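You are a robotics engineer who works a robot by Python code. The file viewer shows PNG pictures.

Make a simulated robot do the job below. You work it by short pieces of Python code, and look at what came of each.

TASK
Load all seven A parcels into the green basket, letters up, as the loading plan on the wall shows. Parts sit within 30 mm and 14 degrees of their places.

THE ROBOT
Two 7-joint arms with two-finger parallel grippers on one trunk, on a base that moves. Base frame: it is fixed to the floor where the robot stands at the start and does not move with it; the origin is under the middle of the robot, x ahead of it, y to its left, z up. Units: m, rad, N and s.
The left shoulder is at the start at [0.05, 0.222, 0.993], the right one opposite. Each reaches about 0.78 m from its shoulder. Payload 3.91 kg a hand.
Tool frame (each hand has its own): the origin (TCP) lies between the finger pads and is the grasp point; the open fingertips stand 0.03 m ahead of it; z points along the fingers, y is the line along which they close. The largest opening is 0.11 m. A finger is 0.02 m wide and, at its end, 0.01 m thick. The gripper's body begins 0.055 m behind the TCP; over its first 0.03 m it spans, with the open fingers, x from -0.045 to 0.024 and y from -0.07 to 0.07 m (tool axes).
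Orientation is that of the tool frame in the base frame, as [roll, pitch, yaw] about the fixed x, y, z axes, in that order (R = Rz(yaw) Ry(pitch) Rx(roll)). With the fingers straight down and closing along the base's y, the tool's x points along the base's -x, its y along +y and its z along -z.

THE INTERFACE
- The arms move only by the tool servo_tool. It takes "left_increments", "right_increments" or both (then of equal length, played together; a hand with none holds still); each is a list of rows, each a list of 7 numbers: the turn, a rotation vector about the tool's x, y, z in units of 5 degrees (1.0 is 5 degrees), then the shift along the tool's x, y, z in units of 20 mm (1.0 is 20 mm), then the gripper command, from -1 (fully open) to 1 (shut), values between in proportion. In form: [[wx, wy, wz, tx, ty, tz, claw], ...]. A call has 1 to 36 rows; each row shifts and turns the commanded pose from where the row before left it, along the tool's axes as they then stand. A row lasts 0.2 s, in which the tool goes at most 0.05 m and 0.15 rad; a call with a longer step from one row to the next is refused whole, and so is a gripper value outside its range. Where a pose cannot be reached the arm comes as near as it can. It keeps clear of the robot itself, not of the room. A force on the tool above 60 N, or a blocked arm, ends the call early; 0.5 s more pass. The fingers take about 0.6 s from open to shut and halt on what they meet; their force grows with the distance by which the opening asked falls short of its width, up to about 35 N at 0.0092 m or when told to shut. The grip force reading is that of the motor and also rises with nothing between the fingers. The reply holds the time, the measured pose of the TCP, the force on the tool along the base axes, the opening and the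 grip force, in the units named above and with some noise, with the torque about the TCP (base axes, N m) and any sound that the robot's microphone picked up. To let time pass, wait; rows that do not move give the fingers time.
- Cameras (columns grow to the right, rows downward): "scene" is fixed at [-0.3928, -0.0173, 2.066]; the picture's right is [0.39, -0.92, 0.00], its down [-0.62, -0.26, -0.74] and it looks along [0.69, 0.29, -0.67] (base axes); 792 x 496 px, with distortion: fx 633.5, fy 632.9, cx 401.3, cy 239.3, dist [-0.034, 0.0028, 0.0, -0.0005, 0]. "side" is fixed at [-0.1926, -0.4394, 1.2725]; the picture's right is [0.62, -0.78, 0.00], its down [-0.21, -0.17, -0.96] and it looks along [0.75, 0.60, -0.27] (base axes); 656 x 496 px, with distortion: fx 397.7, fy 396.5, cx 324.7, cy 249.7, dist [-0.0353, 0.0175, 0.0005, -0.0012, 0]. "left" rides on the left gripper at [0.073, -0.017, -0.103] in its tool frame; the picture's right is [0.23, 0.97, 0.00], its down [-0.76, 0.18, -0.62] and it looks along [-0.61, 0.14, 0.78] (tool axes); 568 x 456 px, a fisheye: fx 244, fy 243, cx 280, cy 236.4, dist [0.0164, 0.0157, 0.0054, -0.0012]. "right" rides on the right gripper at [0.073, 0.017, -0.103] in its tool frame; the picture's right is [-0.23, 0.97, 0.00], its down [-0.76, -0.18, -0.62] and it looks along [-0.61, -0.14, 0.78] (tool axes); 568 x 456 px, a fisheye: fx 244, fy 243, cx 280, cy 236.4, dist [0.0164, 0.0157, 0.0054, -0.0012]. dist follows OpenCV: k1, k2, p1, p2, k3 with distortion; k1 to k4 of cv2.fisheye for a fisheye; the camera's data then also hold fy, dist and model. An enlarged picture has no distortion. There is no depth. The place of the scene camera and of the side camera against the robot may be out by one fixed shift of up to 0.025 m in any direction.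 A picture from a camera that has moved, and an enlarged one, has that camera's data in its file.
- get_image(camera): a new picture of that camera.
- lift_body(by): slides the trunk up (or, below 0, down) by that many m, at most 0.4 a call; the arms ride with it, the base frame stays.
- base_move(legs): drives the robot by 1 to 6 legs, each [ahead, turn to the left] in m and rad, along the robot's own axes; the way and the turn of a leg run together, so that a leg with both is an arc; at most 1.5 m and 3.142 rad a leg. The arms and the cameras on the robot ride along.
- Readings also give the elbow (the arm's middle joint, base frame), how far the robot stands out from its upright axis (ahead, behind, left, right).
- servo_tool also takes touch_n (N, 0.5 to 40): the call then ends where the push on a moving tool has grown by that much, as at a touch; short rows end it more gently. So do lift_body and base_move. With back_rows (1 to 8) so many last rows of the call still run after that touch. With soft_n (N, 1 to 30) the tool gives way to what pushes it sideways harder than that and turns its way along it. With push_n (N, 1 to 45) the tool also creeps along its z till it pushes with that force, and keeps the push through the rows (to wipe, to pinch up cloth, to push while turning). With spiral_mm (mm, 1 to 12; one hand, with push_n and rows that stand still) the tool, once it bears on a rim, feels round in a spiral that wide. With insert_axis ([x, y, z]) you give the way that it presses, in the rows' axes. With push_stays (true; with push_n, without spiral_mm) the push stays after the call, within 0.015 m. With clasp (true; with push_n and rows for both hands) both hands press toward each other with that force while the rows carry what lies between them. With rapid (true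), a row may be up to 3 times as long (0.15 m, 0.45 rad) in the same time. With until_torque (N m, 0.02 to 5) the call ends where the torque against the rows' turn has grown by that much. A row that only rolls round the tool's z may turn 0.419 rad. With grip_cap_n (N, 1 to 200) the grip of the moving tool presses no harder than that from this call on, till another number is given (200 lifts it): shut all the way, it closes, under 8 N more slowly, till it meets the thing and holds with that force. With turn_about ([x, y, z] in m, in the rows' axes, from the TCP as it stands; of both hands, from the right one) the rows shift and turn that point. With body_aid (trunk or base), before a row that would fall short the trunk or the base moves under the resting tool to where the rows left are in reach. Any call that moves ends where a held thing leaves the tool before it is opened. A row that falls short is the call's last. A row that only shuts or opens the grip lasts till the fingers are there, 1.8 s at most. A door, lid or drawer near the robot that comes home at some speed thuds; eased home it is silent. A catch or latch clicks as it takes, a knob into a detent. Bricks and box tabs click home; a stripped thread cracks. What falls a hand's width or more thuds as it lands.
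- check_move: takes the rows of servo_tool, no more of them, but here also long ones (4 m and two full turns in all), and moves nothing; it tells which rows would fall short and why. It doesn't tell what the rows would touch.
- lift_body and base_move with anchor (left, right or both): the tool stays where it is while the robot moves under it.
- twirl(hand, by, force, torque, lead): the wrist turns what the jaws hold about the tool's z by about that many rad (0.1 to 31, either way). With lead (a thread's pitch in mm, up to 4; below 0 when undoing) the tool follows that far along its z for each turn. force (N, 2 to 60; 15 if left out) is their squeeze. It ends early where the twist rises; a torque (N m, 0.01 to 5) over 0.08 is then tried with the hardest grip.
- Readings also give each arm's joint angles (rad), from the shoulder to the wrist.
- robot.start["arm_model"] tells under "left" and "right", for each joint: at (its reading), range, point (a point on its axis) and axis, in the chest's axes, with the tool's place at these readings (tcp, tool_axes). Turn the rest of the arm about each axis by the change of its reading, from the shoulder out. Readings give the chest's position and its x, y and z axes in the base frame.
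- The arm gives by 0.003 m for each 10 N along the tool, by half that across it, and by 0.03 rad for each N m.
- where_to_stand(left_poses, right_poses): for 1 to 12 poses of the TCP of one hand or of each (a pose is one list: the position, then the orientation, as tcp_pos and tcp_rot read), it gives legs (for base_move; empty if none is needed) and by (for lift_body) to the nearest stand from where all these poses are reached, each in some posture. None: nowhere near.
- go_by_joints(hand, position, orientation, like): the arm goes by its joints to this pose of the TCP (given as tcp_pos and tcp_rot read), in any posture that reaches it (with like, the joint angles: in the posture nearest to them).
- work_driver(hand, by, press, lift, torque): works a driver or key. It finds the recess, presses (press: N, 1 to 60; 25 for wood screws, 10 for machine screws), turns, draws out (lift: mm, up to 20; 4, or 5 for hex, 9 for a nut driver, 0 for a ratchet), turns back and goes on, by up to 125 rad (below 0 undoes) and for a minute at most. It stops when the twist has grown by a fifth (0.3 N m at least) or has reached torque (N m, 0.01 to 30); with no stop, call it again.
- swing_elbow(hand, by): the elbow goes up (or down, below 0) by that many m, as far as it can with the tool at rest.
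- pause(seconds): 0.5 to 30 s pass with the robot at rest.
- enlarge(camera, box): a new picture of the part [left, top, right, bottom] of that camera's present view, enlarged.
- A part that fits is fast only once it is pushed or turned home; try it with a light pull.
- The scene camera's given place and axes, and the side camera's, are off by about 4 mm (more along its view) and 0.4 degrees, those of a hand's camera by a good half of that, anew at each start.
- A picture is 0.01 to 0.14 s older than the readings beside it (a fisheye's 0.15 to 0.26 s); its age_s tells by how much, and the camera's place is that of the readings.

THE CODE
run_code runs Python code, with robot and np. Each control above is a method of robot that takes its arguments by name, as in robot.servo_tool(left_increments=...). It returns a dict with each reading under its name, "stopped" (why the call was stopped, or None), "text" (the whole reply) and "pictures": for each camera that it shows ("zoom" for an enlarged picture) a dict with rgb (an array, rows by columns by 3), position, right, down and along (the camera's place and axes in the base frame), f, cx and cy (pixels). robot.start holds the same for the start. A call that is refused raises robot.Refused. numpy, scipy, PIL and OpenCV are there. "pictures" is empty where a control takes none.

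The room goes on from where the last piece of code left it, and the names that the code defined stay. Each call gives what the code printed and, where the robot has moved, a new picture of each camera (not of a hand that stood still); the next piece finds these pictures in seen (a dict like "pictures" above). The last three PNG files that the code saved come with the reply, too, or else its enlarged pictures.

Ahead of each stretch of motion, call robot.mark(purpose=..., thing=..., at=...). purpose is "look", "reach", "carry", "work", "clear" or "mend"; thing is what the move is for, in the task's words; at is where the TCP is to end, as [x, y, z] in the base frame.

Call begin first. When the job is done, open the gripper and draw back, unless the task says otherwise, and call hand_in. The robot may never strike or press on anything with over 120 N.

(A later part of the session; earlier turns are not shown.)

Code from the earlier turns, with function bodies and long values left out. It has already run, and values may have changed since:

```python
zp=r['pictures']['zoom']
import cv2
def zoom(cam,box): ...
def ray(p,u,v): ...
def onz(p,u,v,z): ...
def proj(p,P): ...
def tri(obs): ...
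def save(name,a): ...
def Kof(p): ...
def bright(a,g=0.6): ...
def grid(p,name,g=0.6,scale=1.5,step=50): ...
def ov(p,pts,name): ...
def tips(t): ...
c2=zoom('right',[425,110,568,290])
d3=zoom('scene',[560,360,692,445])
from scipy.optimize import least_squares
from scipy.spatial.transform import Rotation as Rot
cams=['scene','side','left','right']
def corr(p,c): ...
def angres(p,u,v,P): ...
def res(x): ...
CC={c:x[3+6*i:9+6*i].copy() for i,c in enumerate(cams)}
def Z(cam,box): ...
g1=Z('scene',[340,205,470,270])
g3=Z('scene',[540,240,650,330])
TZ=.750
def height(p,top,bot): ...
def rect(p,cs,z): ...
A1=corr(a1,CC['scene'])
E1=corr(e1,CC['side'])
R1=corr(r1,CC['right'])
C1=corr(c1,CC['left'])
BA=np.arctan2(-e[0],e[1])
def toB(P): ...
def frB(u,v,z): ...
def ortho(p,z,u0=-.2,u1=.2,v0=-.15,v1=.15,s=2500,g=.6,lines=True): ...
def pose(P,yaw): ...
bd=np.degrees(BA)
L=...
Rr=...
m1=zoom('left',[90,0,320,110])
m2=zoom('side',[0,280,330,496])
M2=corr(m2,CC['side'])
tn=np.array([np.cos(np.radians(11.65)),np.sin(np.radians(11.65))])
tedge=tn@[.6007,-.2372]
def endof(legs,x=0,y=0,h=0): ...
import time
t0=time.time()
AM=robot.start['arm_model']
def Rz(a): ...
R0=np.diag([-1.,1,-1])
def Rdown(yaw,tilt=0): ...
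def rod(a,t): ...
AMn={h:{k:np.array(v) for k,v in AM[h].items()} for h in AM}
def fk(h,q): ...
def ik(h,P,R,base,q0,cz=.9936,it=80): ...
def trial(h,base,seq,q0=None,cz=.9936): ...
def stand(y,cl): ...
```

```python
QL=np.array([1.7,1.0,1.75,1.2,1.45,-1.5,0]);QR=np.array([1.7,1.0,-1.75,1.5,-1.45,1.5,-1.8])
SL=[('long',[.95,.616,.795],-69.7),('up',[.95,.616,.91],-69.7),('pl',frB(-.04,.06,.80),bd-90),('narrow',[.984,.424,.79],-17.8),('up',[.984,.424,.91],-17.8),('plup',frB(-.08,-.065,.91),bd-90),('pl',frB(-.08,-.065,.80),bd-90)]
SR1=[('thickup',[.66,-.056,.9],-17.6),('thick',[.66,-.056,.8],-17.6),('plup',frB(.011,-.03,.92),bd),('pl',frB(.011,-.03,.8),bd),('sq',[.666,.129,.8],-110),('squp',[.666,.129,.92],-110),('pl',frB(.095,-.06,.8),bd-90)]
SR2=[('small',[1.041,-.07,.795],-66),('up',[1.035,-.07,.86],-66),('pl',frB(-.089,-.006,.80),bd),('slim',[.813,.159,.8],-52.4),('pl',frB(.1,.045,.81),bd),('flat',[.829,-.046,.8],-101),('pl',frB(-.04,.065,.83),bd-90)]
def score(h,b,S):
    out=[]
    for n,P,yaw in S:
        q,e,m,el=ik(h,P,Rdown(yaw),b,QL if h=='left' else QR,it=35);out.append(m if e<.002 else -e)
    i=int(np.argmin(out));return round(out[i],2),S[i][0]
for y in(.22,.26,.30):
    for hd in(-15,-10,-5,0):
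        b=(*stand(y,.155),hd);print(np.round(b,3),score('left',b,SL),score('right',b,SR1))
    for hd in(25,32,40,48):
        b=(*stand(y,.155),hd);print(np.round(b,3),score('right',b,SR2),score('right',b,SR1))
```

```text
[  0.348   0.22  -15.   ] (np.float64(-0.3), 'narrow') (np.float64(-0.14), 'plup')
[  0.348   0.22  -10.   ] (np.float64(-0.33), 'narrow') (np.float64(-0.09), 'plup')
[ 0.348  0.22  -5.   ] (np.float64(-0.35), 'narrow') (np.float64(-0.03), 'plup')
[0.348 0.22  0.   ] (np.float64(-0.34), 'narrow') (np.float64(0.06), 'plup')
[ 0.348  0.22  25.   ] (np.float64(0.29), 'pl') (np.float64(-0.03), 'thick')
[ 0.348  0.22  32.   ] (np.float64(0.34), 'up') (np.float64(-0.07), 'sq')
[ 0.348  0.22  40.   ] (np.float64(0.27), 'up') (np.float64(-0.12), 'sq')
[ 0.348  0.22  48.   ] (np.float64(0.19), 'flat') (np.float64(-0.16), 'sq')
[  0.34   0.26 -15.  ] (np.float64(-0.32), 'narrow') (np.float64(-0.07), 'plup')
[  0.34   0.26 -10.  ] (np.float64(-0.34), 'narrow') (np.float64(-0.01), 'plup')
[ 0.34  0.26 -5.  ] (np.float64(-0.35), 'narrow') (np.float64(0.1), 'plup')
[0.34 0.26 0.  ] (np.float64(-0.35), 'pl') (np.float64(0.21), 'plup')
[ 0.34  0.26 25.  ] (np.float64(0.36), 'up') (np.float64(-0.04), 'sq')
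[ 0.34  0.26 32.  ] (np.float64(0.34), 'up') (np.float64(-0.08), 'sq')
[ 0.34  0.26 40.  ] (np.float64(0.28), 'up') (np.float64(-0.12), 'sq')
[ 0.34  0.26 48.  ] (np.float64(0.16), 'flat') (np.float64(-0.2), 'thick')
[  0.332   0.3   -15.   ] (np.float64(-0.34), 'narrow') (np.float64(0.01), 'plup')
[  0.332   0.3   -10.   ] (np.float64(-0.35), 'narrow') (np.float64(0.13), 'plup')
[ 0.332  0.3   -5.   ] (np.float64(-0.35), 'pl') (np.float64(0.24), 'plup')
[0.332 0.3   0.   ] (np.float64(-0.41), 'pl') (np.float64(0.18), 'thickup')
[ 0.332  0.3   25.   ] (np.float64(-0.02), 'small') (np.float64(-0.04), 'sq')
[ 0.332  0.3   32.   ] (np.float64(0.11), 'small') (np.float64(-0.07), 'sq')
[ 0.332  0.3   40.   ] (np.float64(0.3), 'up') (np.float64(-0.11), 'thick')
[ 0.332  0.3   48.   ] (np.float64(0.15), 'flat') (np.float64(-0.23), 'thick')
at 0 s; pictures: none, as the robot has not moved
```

```python
QL=np.array([1.7,1.0,-1.75,1.2,1.7,-1.5,0])
for y in(.26,.28,.30,.32):
    for hd in(-15,-10,-5,0):
        b=(*stand(y,.155),hd);print(np.round(b,3),score('left',b,SL),score('left',b,SL[:5]),score('right',b,SR1))
b=(*stand(.28,.155),-7)
trial('left',b,SL,QL);trial('right',b,SR1,QR)
```

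```text
[  0.34   0.26 -15.  ] (np.float64(-0.0), 'pl') (np.float64(0.28), 'up') (np.float64(-0.07), 'plup')
[  0.34   0.26 -10.  ] (np.float64(0.06), 'pl') (np.float64(0.3), 'up') (np.float64(-0.01), 'plup')
[ 0.34  0.26 -5.  ] (np.float64(0.12), 'up') (np.float64(0.12), 'up') (np.float64(0.1), 'plup')
[0.34 0.26 0.  ] (np.float64(-0.02), 'up') (np.float64(-0.02), 'up') (np.float64(0.21), 'plup')
[  0.336   0.28  -15.   ] (np.float64(0.01), 'pl') (np.float64(0.29), 'up') (np.float64(-0.03), 'plup')
[  0.336   0.28  -10.   ] (np.float64(0.07), 'pl') (np.float64(0.3), 'up') (np.float64(0.06), 'plup')
[ 0.336  0.28  -5.   ] (np.float64(-0.01), 'up') (np.float64(-0.01), 'up') (np.float64(0.17), 'plup')
[0.336 0.28  0.   ] (np.float64(-0.03), 'up') (np.float64(-0.03), 'up') (np.float64(0.2), 'thickup')
[  0.332   0.3   -15.   ] (np.float64(0.03), 'pl') (np.float64(0.3), 'up') (np.float64(0.01), 'plup')
[  0.332   0.3   -10.   ] (np.float64(0.1), 'pl') (np.float64(0.29), 'up') (np.float64(0.13), 'plup')
[ 0.332  0.3   -5.   ] (np.float64(-0.01), 'up') (np.float64(-0.01), 'up') (np.float64(0.24), 'plup')
[0.332 0.3   0.   ] (np.float64(-0.03), 'up') (np.float64(-0.03), 'up') (np.float64(0.18), 'thickup')
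[  0.328   0.32  -15.   ] (np.float64(0.05), 'pl') (np.float64(0.3), 'up') (np.float64(0.08), 'plup')
[  0.328   0.32  -10.   ] (np.float64(0.1), 'up') (np.float64(0.1), 'up') (np.float64(0.19), 'plup')
[ 0.328  0.32  -5.   ] (np.float64(-0.02), 'up') (np.float64(-0.02), 'up') (np.float64(0.24), 'thickup')
[0.328 0.32  0.   ] (np.float64(-0.04), 'up') (np.float64(-0.04), 'up') (np.float64(0.17), 'thickup')
long       [ 1.62  0.75 -1.73  0.84  1.68 -1.5  -1.01] err 0.0000 marg 0.50 [0.66 0.65 1.  ]
up         [ 1.88  0.68 -1.87  0.73  1.8  -1.69 -1.07] err 0.0000 marg 0.32 [0.66 0.64 1.06]
pl         [ 1.75  0.95 -1.81  1.86  1.64 -1.45 -0.31] err 0.0000 marg 0.55 [0.63 0.7  1.02]
narrow     [ 1.58  0.26 -1.69  0.52  1.68 -1.52  0.08] err 0.0000 marg 0.49 [0.71 0.51 0.99]
up         [ 1.77  0.13 -1.71  0.27  1.73 -1.73 -0.05] err 0.0000 marg 0.24 [0.7  0.48 1.05]
plup       [ 2.16  1.16 -1.77  2.31  1.97 -1.66 -0.06] err 0.0000 marg 0.20 [0.56 0.74 1.07]
pl         [ 1.75  1.2  -1.79  2.4   1.58 -1.49 -0.02] err 0.0000 marg 0.12 [0.57 0.75 1.01]
thickup    [ 2.1   1.21 -1.83  2.06 -1.3   1.69 -2.11] err 0.0000 marg 0.32 [ 0.43 -0.23  1.05]
thick      [ 1.74  1.25 -1.77  2.12 -1.55  1.51 -2.1 ] err 0.0000 marg 0.39 [ 0.43 -0.23  1.01]
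plup       [ 2.01 -0.28 -1.68  1.17 -1.09  1.53 -2.08] err 0.0000 marg 0.12 [0.62 0.12 1.11]
pl         [ 1.68 -0.27 -1.7   1.26 -1.42  1.45 -1.99] err 0.0000 marg 0.13 [0.65 0.12 1.02]
sq         [ 1.8   0.65 -1.84  2.14 -1.48  1.37  0.11] err 0.0000 marg 0.38 [ 0.58 -0.14  1.05]
squp       [ 2.14  0.64 -1.79  2.05 -1.11  1.49 -0.01] err 0.0000 marg 0.46 [ 0.55 -0.13  1.13]
pl         [ 1.76  0.03 -1.77  1.62 -1.39  1.37 -0.37] err 0.0000 marg 0.43 [0.65 0.03 1.04]
at 0 s; pictures: none, as the robot has not moved
```

```python
tgt=np.array([.332,.28,np.radians(-12)])
def legs_of(p): return [[.07,p[0]],[p[1],0.],[.08,tgt[2]-p[0]]]
s=least_squares(lambda p:endof(legs_of(p))[:2]-tgt[:2],[.8,.3]);legs=[[float(a),float(b)] for a,b in legs_of(s.x)];print(legs)
D3=corr(d3,CC['scene'])
print('post',tri([(g3,626,211),(E1,422,308)]))
robot.mark(purpose='reach',thing='LONG A parcel',at=[.733,.517,1.057])
r=robot.base_move(legs=legs);print(r['text']);last=r
```

```text
[[0.07, 0.8552041553885498], [0.3016359466265217, 0.0], [0.08, -1.0646436656278693]]
post (array([ 1.3252, -0.1286,  0.4569]), [np.float64(0.06670471321533741), np.float64(0.06670471321533744)])
time: 7.0
left_tcp_pos: [0.7283, 0.5194, 1.0552]
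left_tcp_rot: [3.141, 0.0, 2.94]
left_force: [-0.2, 0.1, 0.9]
left_torque: [-0.01, 0.01, -0.02]
left_finger_gap: 0.1098
left_gripper_force: 0.0
left_joint angles: [-0.124, 2.262, 0.557, 1.791, 2.332, -1.726, 0.525]
left_elbow: [0.5071, 0.6988, 1.1869]
right_tcp_pos: [0.7958, 0.1612, 1.0264]
right_tcp_rot: [-3.141, 0.0, 2.941]
right_force: [-0.2, 0.4, 0.1]
right_torque: [-0.02, -0.03, 0.01]
right_finger_gap: 0.1099
right_gripper_force: 0.1
right_joint angles: [1.888, 0.112, -1.269, 1.077, -1.433, 2.009, -2.098]
right_elbow: [0.6075, -0.0185, 1.0942]
trunk travel left (down, up): [-0.235, 0.247]
robot x, y, heading: [0.3293, 0.2808, -0.205]
stands out: [0.525, 0.293, 0.519, 0.307]
chest position: [0.3306, 0.2795, 0.9943]
chest axes: [[0.9797, -0.2004, 0.0002], [0.2004, 0.9797, -0.0003], [-0.0001, 0.0003, 1.0]]
at 7 s; pictures: scene, right, left, side
```

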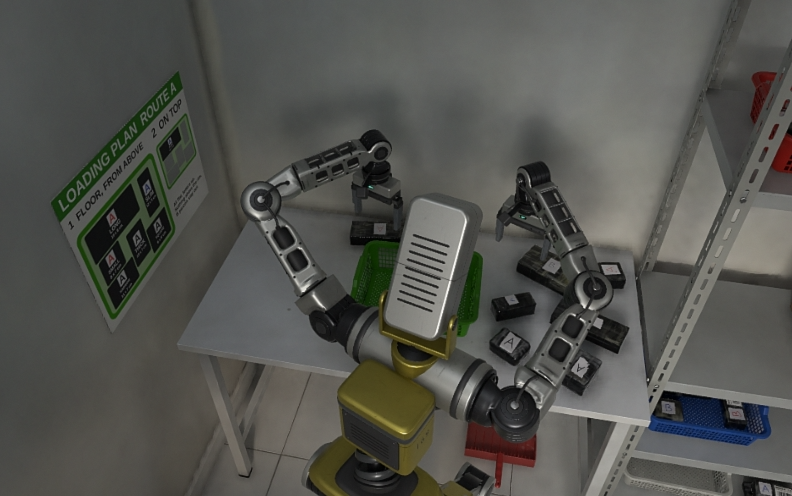

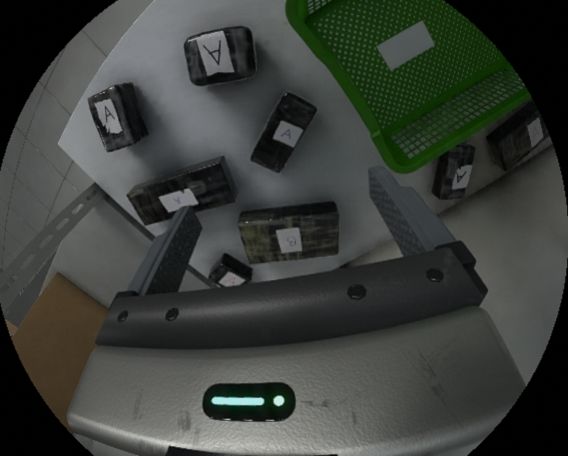

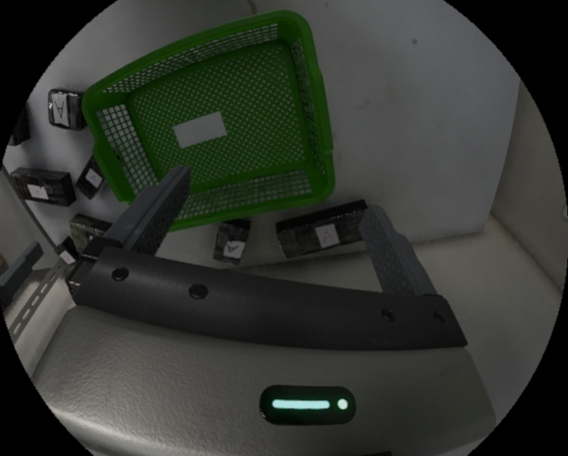

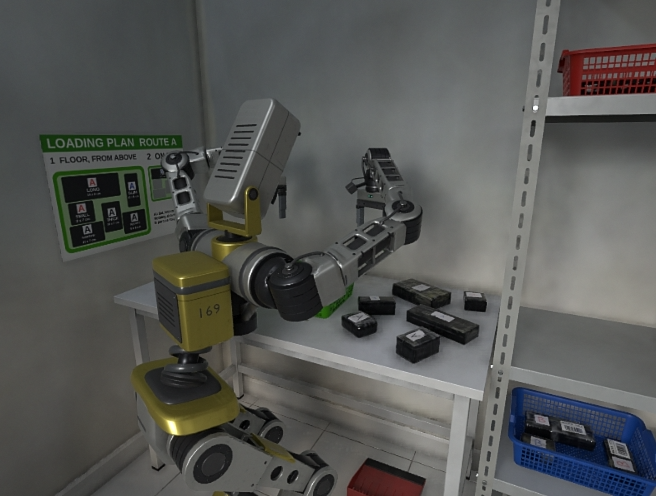

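```python
PAR={'long':[.9499,.6157,-69.7,.188,.076,.036],'narrow':[.9844,.4241,-17.8,.110,.064,.030],'slim':[.813,.1591,-52.4,.115,.051,.041],
'square':[.6661,.1293,-110,.093,.076,.044],'small':[1.0412,-.0695,24,.080,.067,.035],'thick':[.660,-.056,-17.6,.099,.067,.046],'flat':[.829,-.046,-101,.188,.074,.032]}
def boxpts(b,z0=TZ):
    c=np.array([b[0],b[1],z0]);R=Rz(b[2])
    return np.array([c+R@[sx*b[3]/2,sy*b[4]/2,z] for z in(0,b[5]) for sx,sy in((1,1),(1,-1),(-1,-1),(-1,1))])
ED=[(0,1),(1,2),(2,3),(3,0),(4,5),(5,6),(6,7),(7,4),(0,4),(1,5),(2,6),(3,7)]
def cur(cam):
    p=robot.get_image(camera=cam)['pictures'][cam];return corr(p,CC[cam]) if cam in('scene','side') else p
def zoom_on(cam,P,pic,m=8):
    q=proj(pic,P);h,w=pic['rgb'].shape[:2]
    l,t=np.maximum(q.min(0)-m,0);r_,b_=np.minimum(q.max(0)+m,[w,h])
    return Z(cam,[int(l),int(t),int(r_),int(b_)])
def tile(p,P,size=460,draw=True):
    q=proj(p,P);c=(q.min(0)+q.max(0))/2;s=size/((q.max(0)-q.min(0)).max()*1.25)
    M=np.array([[s,0,size/2-s*c[0]],[0,s,size/2-s*c[1]]]);a=cv2.warpAffine(bright(p['rgb'],.5),M,(size,size),flags=cv2.INTER_CUBIC)
    q=(q-c)*s+size/2
    if draw:
        for i,j in ED: cv2.line(a,tuple(np.int32(q[i]*16)),tuple(np.int32(q[j]*16)),(255,60,60) if min(i,j)>=4 else (0,200,255),1,cv2.LINE_AA,4)
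    return a
now={c:cur(c) for c in cams}
V={}
for n in PAR:
    cs=['scene','left','right'] if n in('long','narrow') else ['scene','side','right']
    V[n]=[]
    for c in cs:
        if c=='scene' and n in('long','narrow'): p=g1
        elif c=='scene' and n=='thick': p=A1
        elif c=='right' and n=='long': p=now['right']
        else: p=zoom_on(c,boxpts(PAR[n]),now[c])
        V[n].append(p)
def sheet(ns,name): save(name,np.vstack([np.hstack([tile(p,boxpts(PAR[n])) for p in V[n]]) for n in ns]))
sheet(['long','narrow'],'p1.png');sheet(['slim','square','thick'],'p2.png');sheet(['small','flat'],'p3.png')
```

```text
at 7 s; pictures: p1.png, p2.png, p3.png
```

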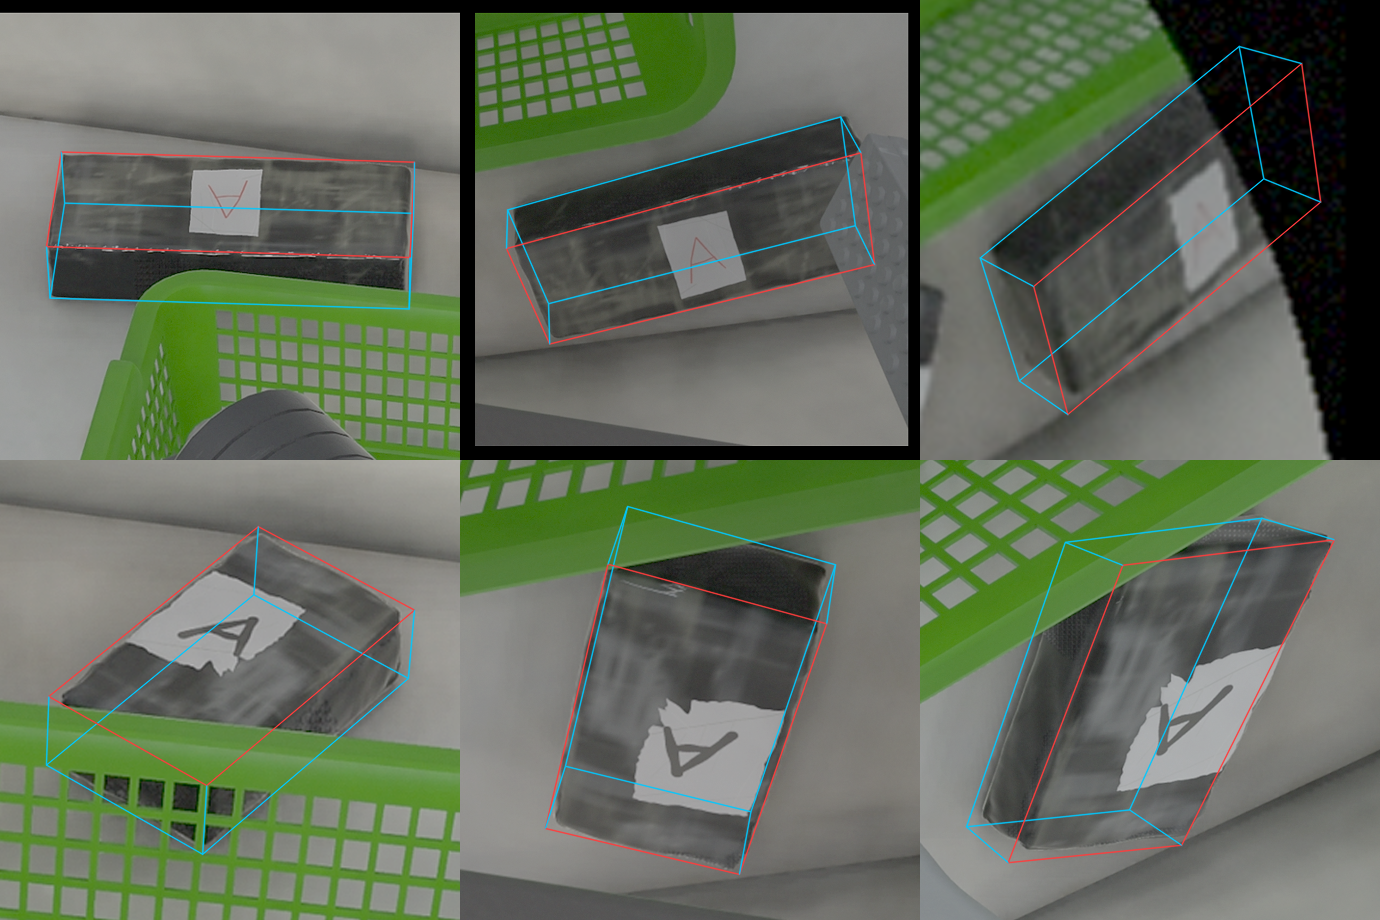

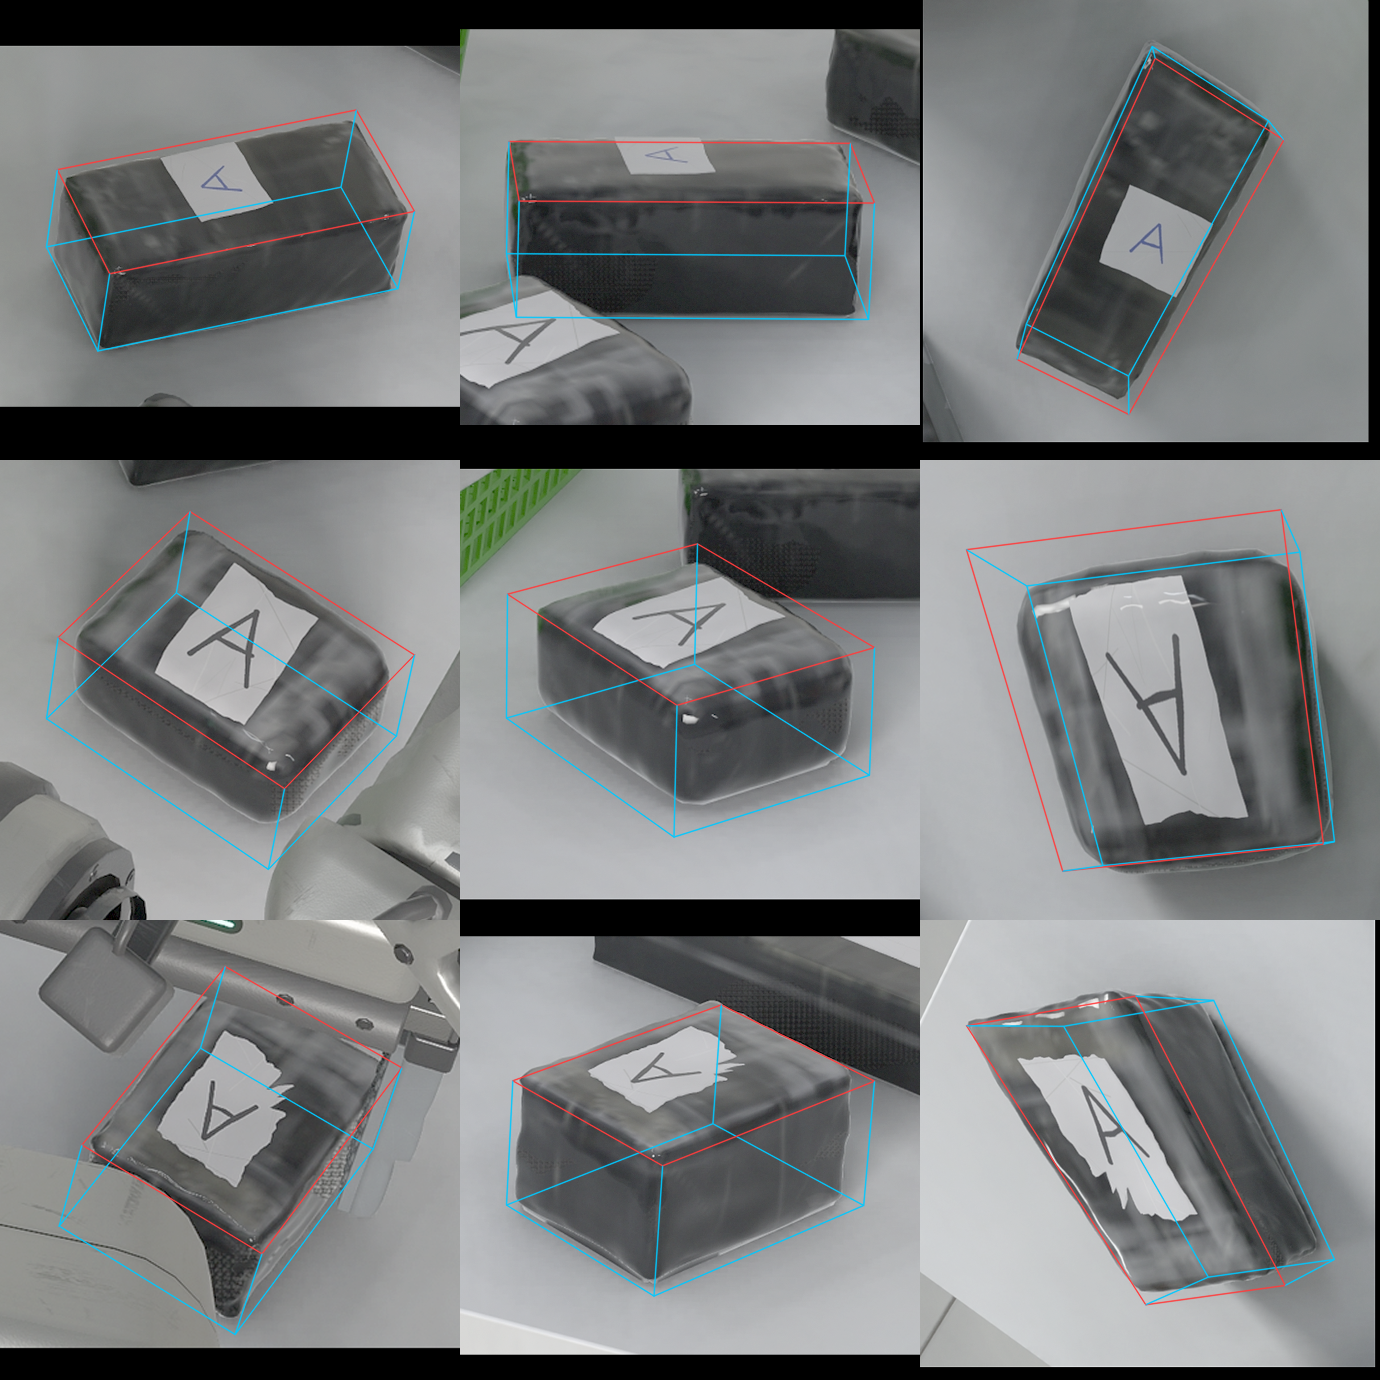

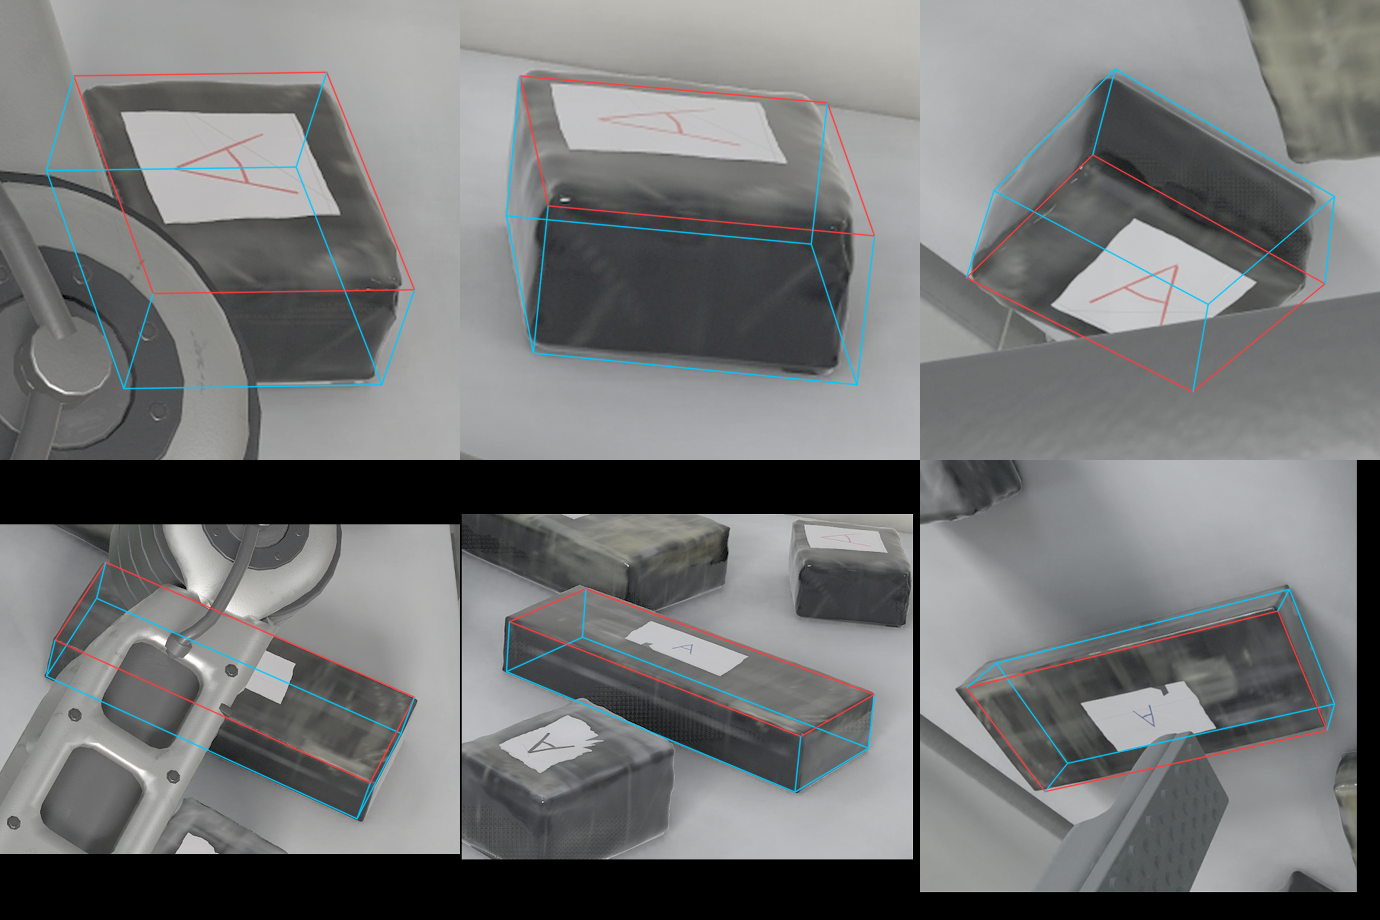

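```python
def untile(n,i,x,y,size=460):
    p=V[n][i];q=proj(p,boxpts(PAR[n]));c=(q.min(0)+q.max(0))/2;s=size/((q.max(0)-q.min(0)).max()*1.25)
    return (p,*((np.array([x%size,y%size])-size/2)/s+c))
for n,o in {'long':[(226,218),(696,237)],'narrow':[(254,620),(678,773),(1163,751)],'slim':[(201,184),(645,156),(1159,225)],'square':[(258,610),(723,600),(1184,773)],'thick':[(203,1138),(633,1071),(1094,1085)],'small':[(177,168),(599,120),(1177,265)]}.items():
    print(n,tri([untile(n,i,*xy) for i,xy in enumerate(o)]))
print('flat',tri([untile('flat',1,672,647),untile('flat',2,1133,715)]))
bl=Z('left',[95,20,325,215])
save('o1.png',ortho(bl,TZ+.004));save('o2.png',ortho(now['left'],.842))
pl=Z('side',[45,160,180,260])
# wall plane: normal along table's long axis
wn=np.array([-tn[1],tn[0],0]);wu=np.array([*tn,0])
ZP=corr(zp,CC['scene'])
Pc,e=tri([(ZP,227,485),(now['side'],63,262)]);print(Pc,e)
U,W=np.meshgrid(np.arange(0,.56,.0004),np.arange(.32,0,-.0004))
q=proj(pl,(Pc+U[...,None]*wu+W[...,None]*np.array([0,0,1])).reshape(-1,3)).reshape(*U.shape,2).astype(np.float32)
save('o3.png',cv2.remap(bright(pl['rgb']),q[...,0],q[...,1],cv2.INTER_CUBIC))
```

```text
long (array([0.9398, 0.6162, 0.7832]), [np.float64(0.0012199923379831732), np.float64(0.0012199923379828152)])
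narrow (array([0.996 , 0.423 , 0.7858]), [np.float64(0.0017255555218766256), np.float64(0.000848559380817694), np.float64(0.0011297336376020245)])
slim (array([0.8045, 0.1703, 0.7968]), [np.float64(0.0007987010936446695), np.float64(0.000476766074097543), np.float64(0.0004014369088387244)])
square (array([0.6826, 0.1268, 0.7957]), [np.float64(0.0005426882774494497), np.float64(0.00016776176831886022), np.float64(0.0006812879864371091)])
thick (array([ 0.6363, -0.0445,  0.8036]), [np.float64(0.001604474274049742), np.float64(0.0020744563080678366), np.float64(0.002217384379542464)])
small (array([ 1.0322, -0.0524,  0.7918]), [np.float64(0.000758802617636517), np.float64(0.0009054541024693209), np.float64(0.0007124676067056174)])
flat (array([ 0.8216, -0.0452,  0.7929]), [np.float64(0.0044836337702892195), np.float64(0.004483633770289386)])
[0.2447 1.0044 0.889 ] [np.float64(0.00021934273803278723), np.float64(0.00021934273803277278)]
at 7 s; pictures: o1.png, o2.png, o3.png
```

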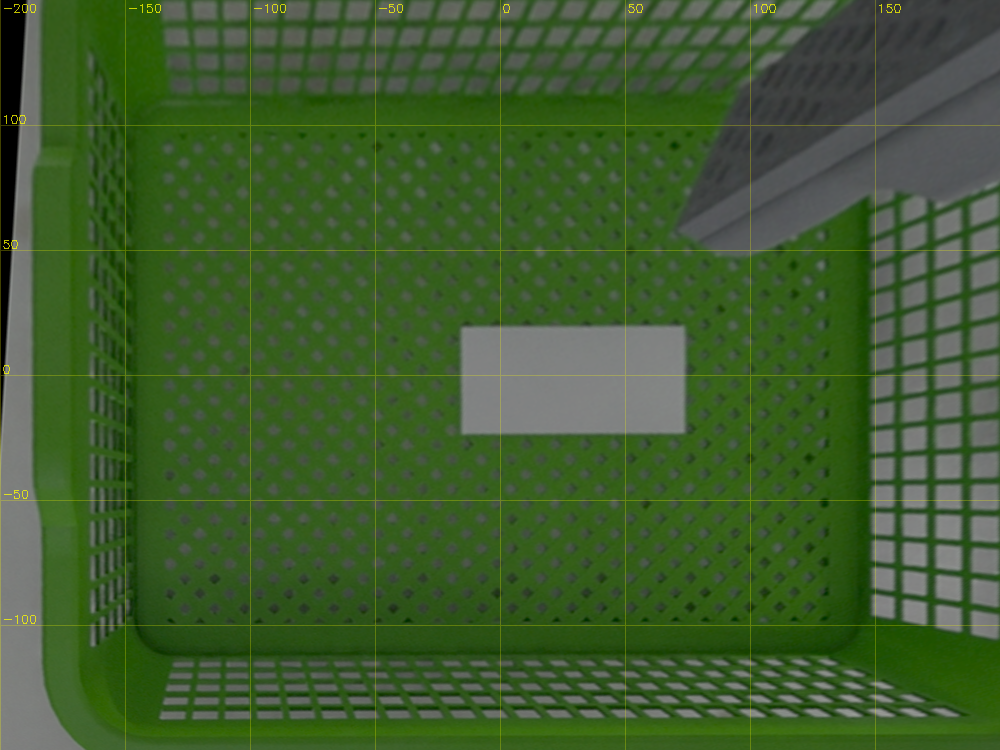

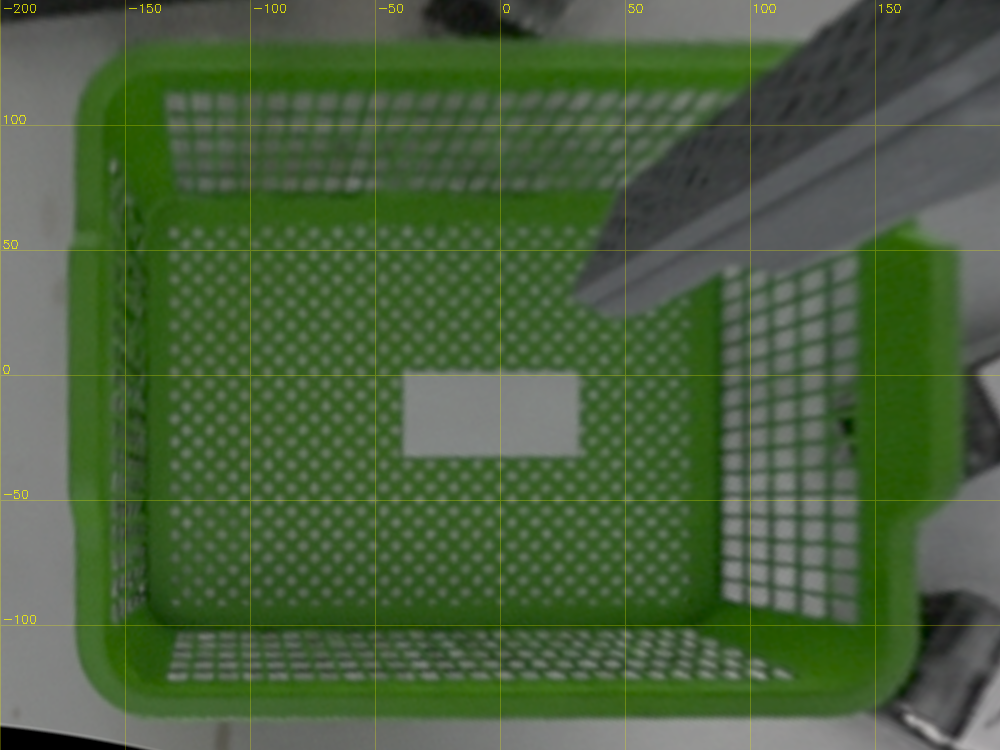

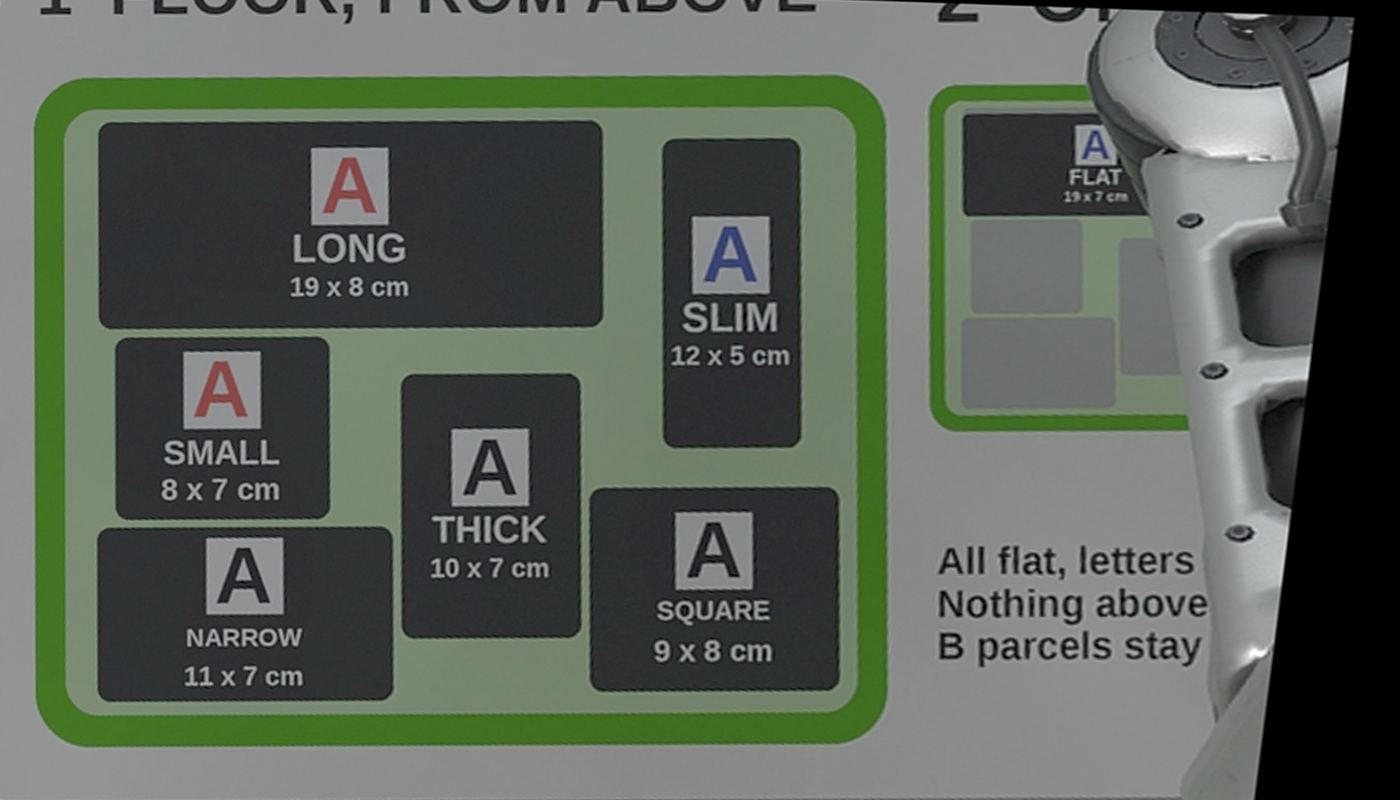

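```python
PLAN={'long':(-.0417,.0706,0),'slim':(.1026,.0447,90),'small':(-.0903,-.0064,0),'narrow':(-.0818,-.077,0),'thick':(.0114,-.036,90),'square':(.096,-.0676,0),'flat':(-.0417,.068,0)}
PAR.update({'long':[.9495,.6167,-69.7,.189,.076,.035],'narrow':[.9825,.4243,-17.8,.110,.064,.035],'slim':[.8112,.1595,-52.4,.115,.051,.046],
'square':[.6675,.1305,-110,.092,.075,.045],'small':[1.0405,-.068,24,.079,.066,.041],'thick':[.659,-.0555,-17.6,.098,.066,.052],'flat':[.8285,-.046,-101,.191,.074,.033]})
from scipy.interpolate import PchipInterpolator
def claw(gap): return float(np.clip(1-2*gap/.11,-1,1))
G={'left':.11,'right':.11}
def getpose(h,r=None):
    r=r or last;return np.array(r[h+'_tcp_pos']),Rot.from_euler('xyz',r[h+'_tcp_rot']).as_matrix()
def yawof(R): return np.degrees(np.arctan2(-R[0,1],R[1,1]))
def path(h,wps,step=.04,rstep=7.5,start=None,rad=.04,end_step=.012):
    """wps: (pos,yaw,gap); corner-rounded, eased; gives list of (pos,R,gap)"""
    if start is None:
        p,R=getpose(h);y=yawof(R);y+=360*np.round((wps[0][1]-y)/360);start=(p,y,G[h])
    X=np.array([[*w[0],w[1],w[2]] for w in [start]+list(wps)],float)
    D=[X[0]]
    for i in range(1,len(X)-1):
        a,b,c=X[i-1],X[i],X[i+1]
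        fa=min(.5,rad/max(np.linalg.norm(a[:3]-b[:3]),1e-6));fc=min(.5,rad/max(np.linalg.norm(c[:3]-b[:3]),1e-6))
        A=b+(a-b)*fa;C=b+(c-b)*fc
        D+=list(np.linspace(D[-1],A,30)[1:])+[(1-t)**2*A+2*t*(1-t)*b+t*t*C for t in np.linspace(0,1,30)[1:]]
    D+=list(np.linspace(D[-1],X[-1],40)[1:]);D=np.array(D)
    ds=np.linalg.norm(np.diff(D[:,:3],axis=0),axis=1);s=np.r_[0,np.cumsum(ds)];sm=(s[1:]+s[:-1])/2
    v=np.minimum(step,np.minimum(np.sqrt(.012**2+.025*sm),np.sqrt(end_step**2+.016*(s[-1]-sm))))
    dt=np.maximum(np.maximum(ds/v,np.abs(np.diff(D[:,3]))/rstep),np.abs(np.diff(D[:,4]))/.03)+1e-9
    T=np.r_[0,np.cumsum(dt)];n=max(1,int(np.ceil(T[-1])))
    O=np.array([np.interp(np.linspace(0,T[-1],n+1)[1:],T,D[:,k]) for k in range(5)]).T
    return [(o[:3],Rdown(o[3]),o[4]) for o in O]
def rows(h,poses,frm=None):
    p,R=frm or getpose(h);out=[]
    for P,Rn,g in poses:
        out.append([*map(float,Rot.from_matrix(R.T@Rn).as_rotvec()/np.radians(5)),*map(float,R.T@(P-p)/.02),claw(g)]);p,R=P,Rn
    return out
def brief(h):
    p,R=getpose(h)
    print('t',last['time'],h,'pos',p,'B',toB(p),'yaw %.1f'%yawof(R),'z',R[:,2],'F',last[h+'_force'],'T',last[h+'_torque'],'gap',last[h+'_finger_gap'],last[h+'_gripper_force'],'q',last[h+'_joint angles'],'el',last[h+'_elbow'],'chest',last['chest position'],'STOP',last['stopped'])
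    ex=[l for l in last['text'].split('\n') if not l.startswith(('left_','right_','time','trunk','robot x','stands','chest'))]
    if ex: print('  ',ex)
def run(h,poses,**kw):
    global last
    rr=rows(h,poses);assert len(rr)<=36,len(rr)
    last=robot.servo_tool(**{h+'_increments':rr},**kw);G[h]=poses[-1][2];brief(h);return last
def chk(h,poses): 
    print(robot.check_move(**{h+'_increments':rows(h,poses)})['text'])
def W(P,yaw,g=.11): return (np.array(P,float),Rdown(yaw),g)
chk('left',[W([.94,.61,.9],-69.7)]+[W(P,y) for n,P,y in SL])
def basenow():
    c=last['chest position'];a=last['chest axes'][0];return (c[0],c[1],np.degrees(np.arctan2(a[1],a[0])))
b=basenow();q1,e,m,el=ik('left',[.94,.612,.93],Rdown(-69.7),b,QL);print(q1,e,m,el)
for t in np.linspace(0,1,9):
    p,R,ps,_=fk('left',np.array(last['left_joint angles'])*(1-t)+q1*t);print(Rz(b[2])@p+[b[0],b[1],.994],R[:,2],Rz(b[2])@ps[3]+[b[0],b[1],.994])
print(robot.where_to_stand(left_poses=[pose(P,y) for n,P,y in SL])['text'])
```

```text
left hand would fall short: row 5, 6, 7 (row 5: joint 1, 2 at its end (1 is at the shoulder); short by 0.069 m and 0.349 rad; another posture of the arm reaches the last pose; with body_aid the robot looks for a place from which the rows are in reach)
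[ 1.9905  0.8457 -1.9246  0.8921  1.8046 -1.7174 -1.0002] 4.579317086238179e-16 0.2896892303981773 [0.6582 0.6539 1.0733]
[0.7296 0.5199 1.0562] [ 0.0001  0.0016 -1.    ] [0.5092 0.6969 1.1882]
[0.7435 0.6105 1.0535] [ 0.11   -0.1452 -0.9833] [0.4738 0.7391 1.1458]
[0.7522 0.6778 1.0165] [ 0.1846 -0.2891 -0.9393] [0.461  0.7667 1.0912]
[0.7694 0.7076 0.9591] [ 0.2061 -0.4162 -0.8856] [0.4731 0.7782 1.0371]
[0.7985 0.6999 0.9023] [ 0.1698 -0.5046 -0.8465] [0.5067 0.7738 0.9959]
[0.8349 0.6679 0.8634] [ 0.0922 -0.5257 -0.8457] [0.5533 0.7555 0.9772]
[0.8726 0.6316 0.8514] [ 0.0109 -0.4528 -0.8916] [0.6015 0.7268 0.9855]
[0.9088 0.6096 0.8715] [-0.0285 -0.2734 -0.9615] [0.6397 0.6917 1.0197]
[0.94   0.612  0.9304] [-0. -0. -1.] [0.6582 0.6539 1.0737]
legs: [[0.0, -1.571], [0.075, 0.0], [0.0, 1.309]]
by: 0.0
at 7 s; pictures: scene, side
```

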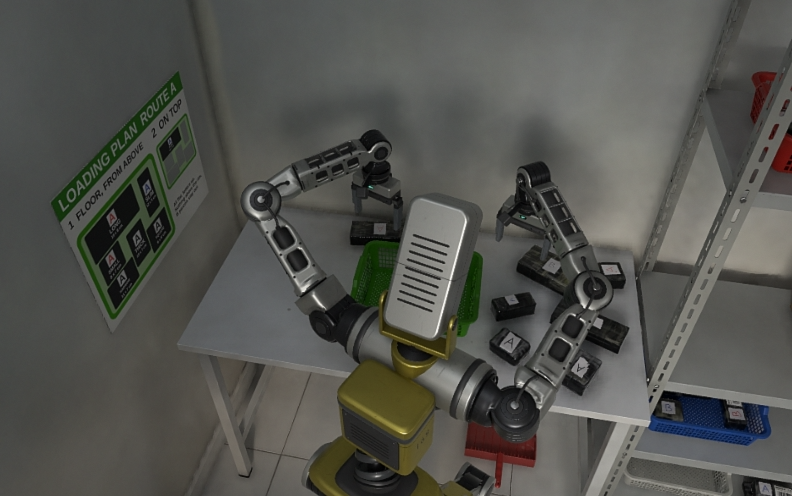

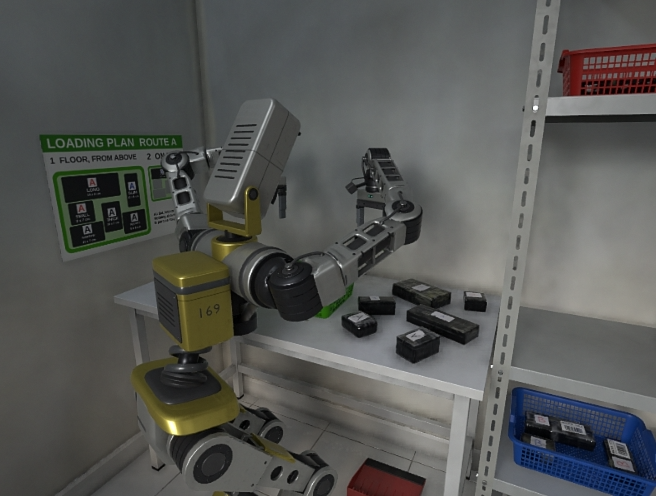

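```python
for n,P,y in SL+[('nup2',[.965,.424,.905],-17.8)]:
    print(n,robot.where_to_stand(left_poses=[pose(P,y)])['text'].replace('\n',' '))
def ikfix(h,P,R,base,q0,q1v):
    Rb=Rz(base[2]);Pl=Rb.T@(np.array(P)-[base[0],base[1],.994]);Rl=Rb.T@R
    def f(z):
        p,r,_,_=fk(h,np.r_[q1v,z]);return np.r_[Pl-p,.3*Rot.from_matrix(Rl@r.T).as_rotvec()]
    s=least_squares(f,q0[1:]);return np.r_[q1v,s.x],np.sqrt(2*s.cost)
qa=np.array(last['left_joint angles'])
for P in([.94,.612,.95],[.92,.61,.98],[.88,.61,1.0]):
  qb=ik('left',P,Rdown(-69.7),b,QL)[0]
  for v in(1.6,1.8,2.0,2.2,2.4):
    q,e=ikfix('left',P,Rdown(-69.7),b,qb,v)
    T=np.array([Rz(b[2])@fk('left',qa*(1-t)+q*t)[0]+[b[0],b[1],.994] for t in np.linspace(0,1,21)])
    print(P,q.round(2),round(e,4),T[np.argmin(T[:,2])],T[:,1].max().round(3))
```

```text
long legs: [[0.0, -0.785], [-0.1061, 0.0], [0.0, 0.262]] by: 0.0
up legs: [] by: 0.1
pl legs: [] by: 0.0
narrow legs: [[0.0, -1.571], [0.075, 0.0], [0.0, 0.524]] by: 0.0
up legs: [[0.0, -1.571], [0.075, 0.0], [0.0, 0.524]] by: 0.1
plup legs: [] by: 0.0
pl legs: [] by: 0.0
nup2 legs: [[0.0, -1.571], [0.075, 0.0], [0.0, 0.524]] by: 0.1
[0.94, 0.612, 0.95] [ 1.6   0.78 -0.93  0.85  1.11 -2.06 -1.06] 0.0 [0.8731 0.7011 0.8965] 0.754
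[0.94, 0.612, 0.95] [ 1.8   0.83 -1.42  0.85  1.47 -1.91 -1.01] 0.0 [0.8737 0.6708 0.8812] 0.732
[0.94, 0.612, 0.95] [ 2.    0.82 -1.88  0.85  1.78 -1.77 -1.02] 0.0 [0.8599 0.6493 0.8617] 0.713
[0.94, 0.612, 0.95] [ 2.2   0.73 -2.4   0.85  2.15 -1.61 -1.08] 0.0 [0.8592 0.5929 0.8306] 0.687
[0.94, 0.612, 0.95] [ 2.4   0.48 -3.14  0.96  2.79 -1.37 -1.29] 0.0118 [0.8283 0.4857 0.7825] 0.643
[0.92, 0.61, 0.98] [ 1.6   0.79 -0.83  0.94  1.07 -2.18 -1.02] 0.0 [0.8582 0.7014 0.9222] 0.75
[0.92, 0.61, 0.98] [ 1.8   0.87 -1.29  0.94  1.42 -2.03 -0.96] 0.0 [0.8592 0.6754 0.9109] 0.73
[0.92, 0.61, 0.98] [ 2.    0.88 -1.7   0.94  1.67 -1.89 -0.95] 0.0 [0.8473 0.6609 0.8952] 0.714
[0.92, 0.61, 0.98] [ 2.2   0.83 -2.14  0.94  1.95 -1.75 -0.99] 0.0 [0.8514 0.6202 0.8745] 0.696
[0.92, 0.61, 0.98] [ 2.4   0.66 -2.74  0.94  2.39 -1.56 -1.12] 0.0 [0.8477 0.5444 0.8358] 0.666
[0.88, 0.61, 1.0] [ 1.6   0.91 -0.84  1.16  1.24 -2.26 -0.87] 0.0 [0.8241 0.6898 0.9481] 0.727
[0.88, 0.61, 1.0] [ 1.8   0.98 -1.22  1.16  1.47 -2.12 -0.83] 0.0 [0.8257 0.6729 0.9408] 0.716
[0.88, 0.61, 1.0] [ 2.    1.   -1.56  1.16  1.64 -2.   -0.83] 0.0 [0.8161 0.6667 0.9303] 0.707
[0.88, 0.61, 1.0] [ 2.2   0.98 -1.9   1.16  1.81 -1.89 -0.85] 0.0 [0.8217 0.6415 0.918 ] 0.696
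[0.88, 0.61, 1.0] [ 2.4   0.91 -2.27  1.16  2.   -1.76 -0.9 ] 0.0 [0.8161 0.6175 0.902 ] 0.682
at 7 s; pictures: scene, side
```

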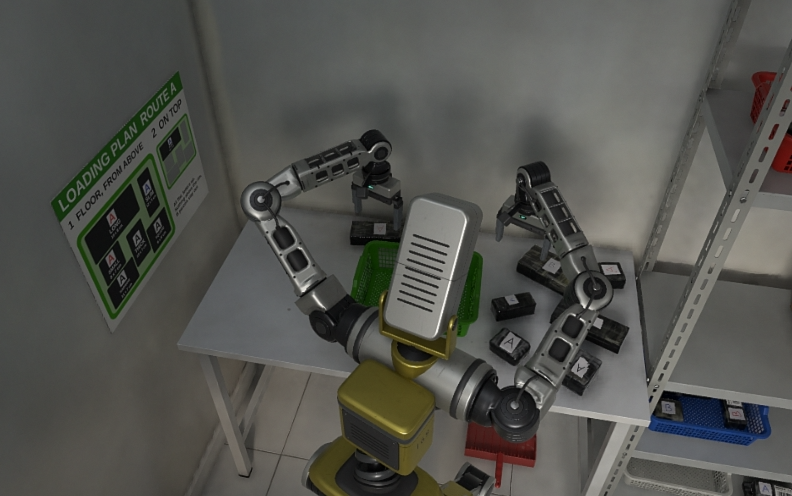

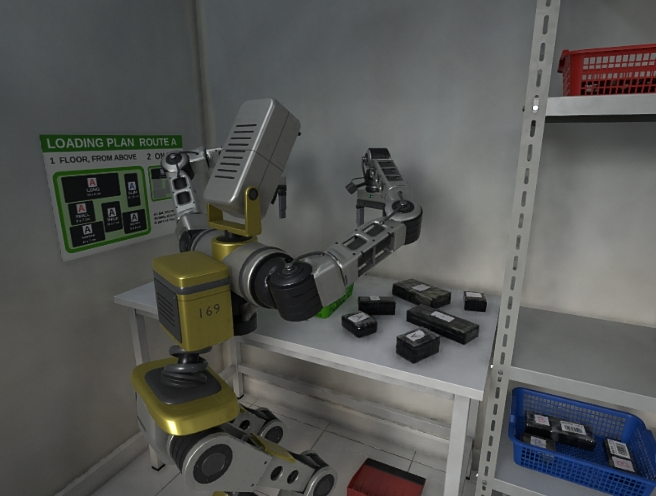

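```python
robot.mark(purpose='reach',thing='LONG A parcel',at=[.9495,.6167,.795])
for P,v in(([.93,.612,.965],1.78),([.92,.61,.98],1.87),([.88,.61,1.0],2.02),([.86,.60,.97],1.85),([.83,.59,.97],1.85)):
    q,e=ikfix('left',P,Rdown(-69.7),b,ik('left',P,Rdown(-69.7),b,QL)[0],v)
    try:
        last=robot.go_by_joints(hand='left',position=P,orientation=pose(P,-69.7)[3:],like=[float(a) for a in q]);brief('left');break
    except robot.Refused as ex: print(P,q,ex)
chk('left',[W([.9495,.6167,.9],-69.7)]+[W(P,y) for n,P,y in SL])
```

```text
t 11.1 left pos [0.9307 0.6124 0.9649] B [-0.1492  0.2282  0.9649] yaw -69.9 z [ 0.0051 -0.0035 -1.    ] F [0.1, 0.2, -0.8] T [-0.05, 0.0, 0.0] gap 0.1098 0.1 q [1.791, 0.857, -1.33, 0.899, 1.426, -1.974, -0.988] el [0.6658, 0.6518, 1.0459] chest [0.3307, 0.2793, 0.9939] STOP None
every row is in reach
at 11 s; pictures: scene, left, side
```

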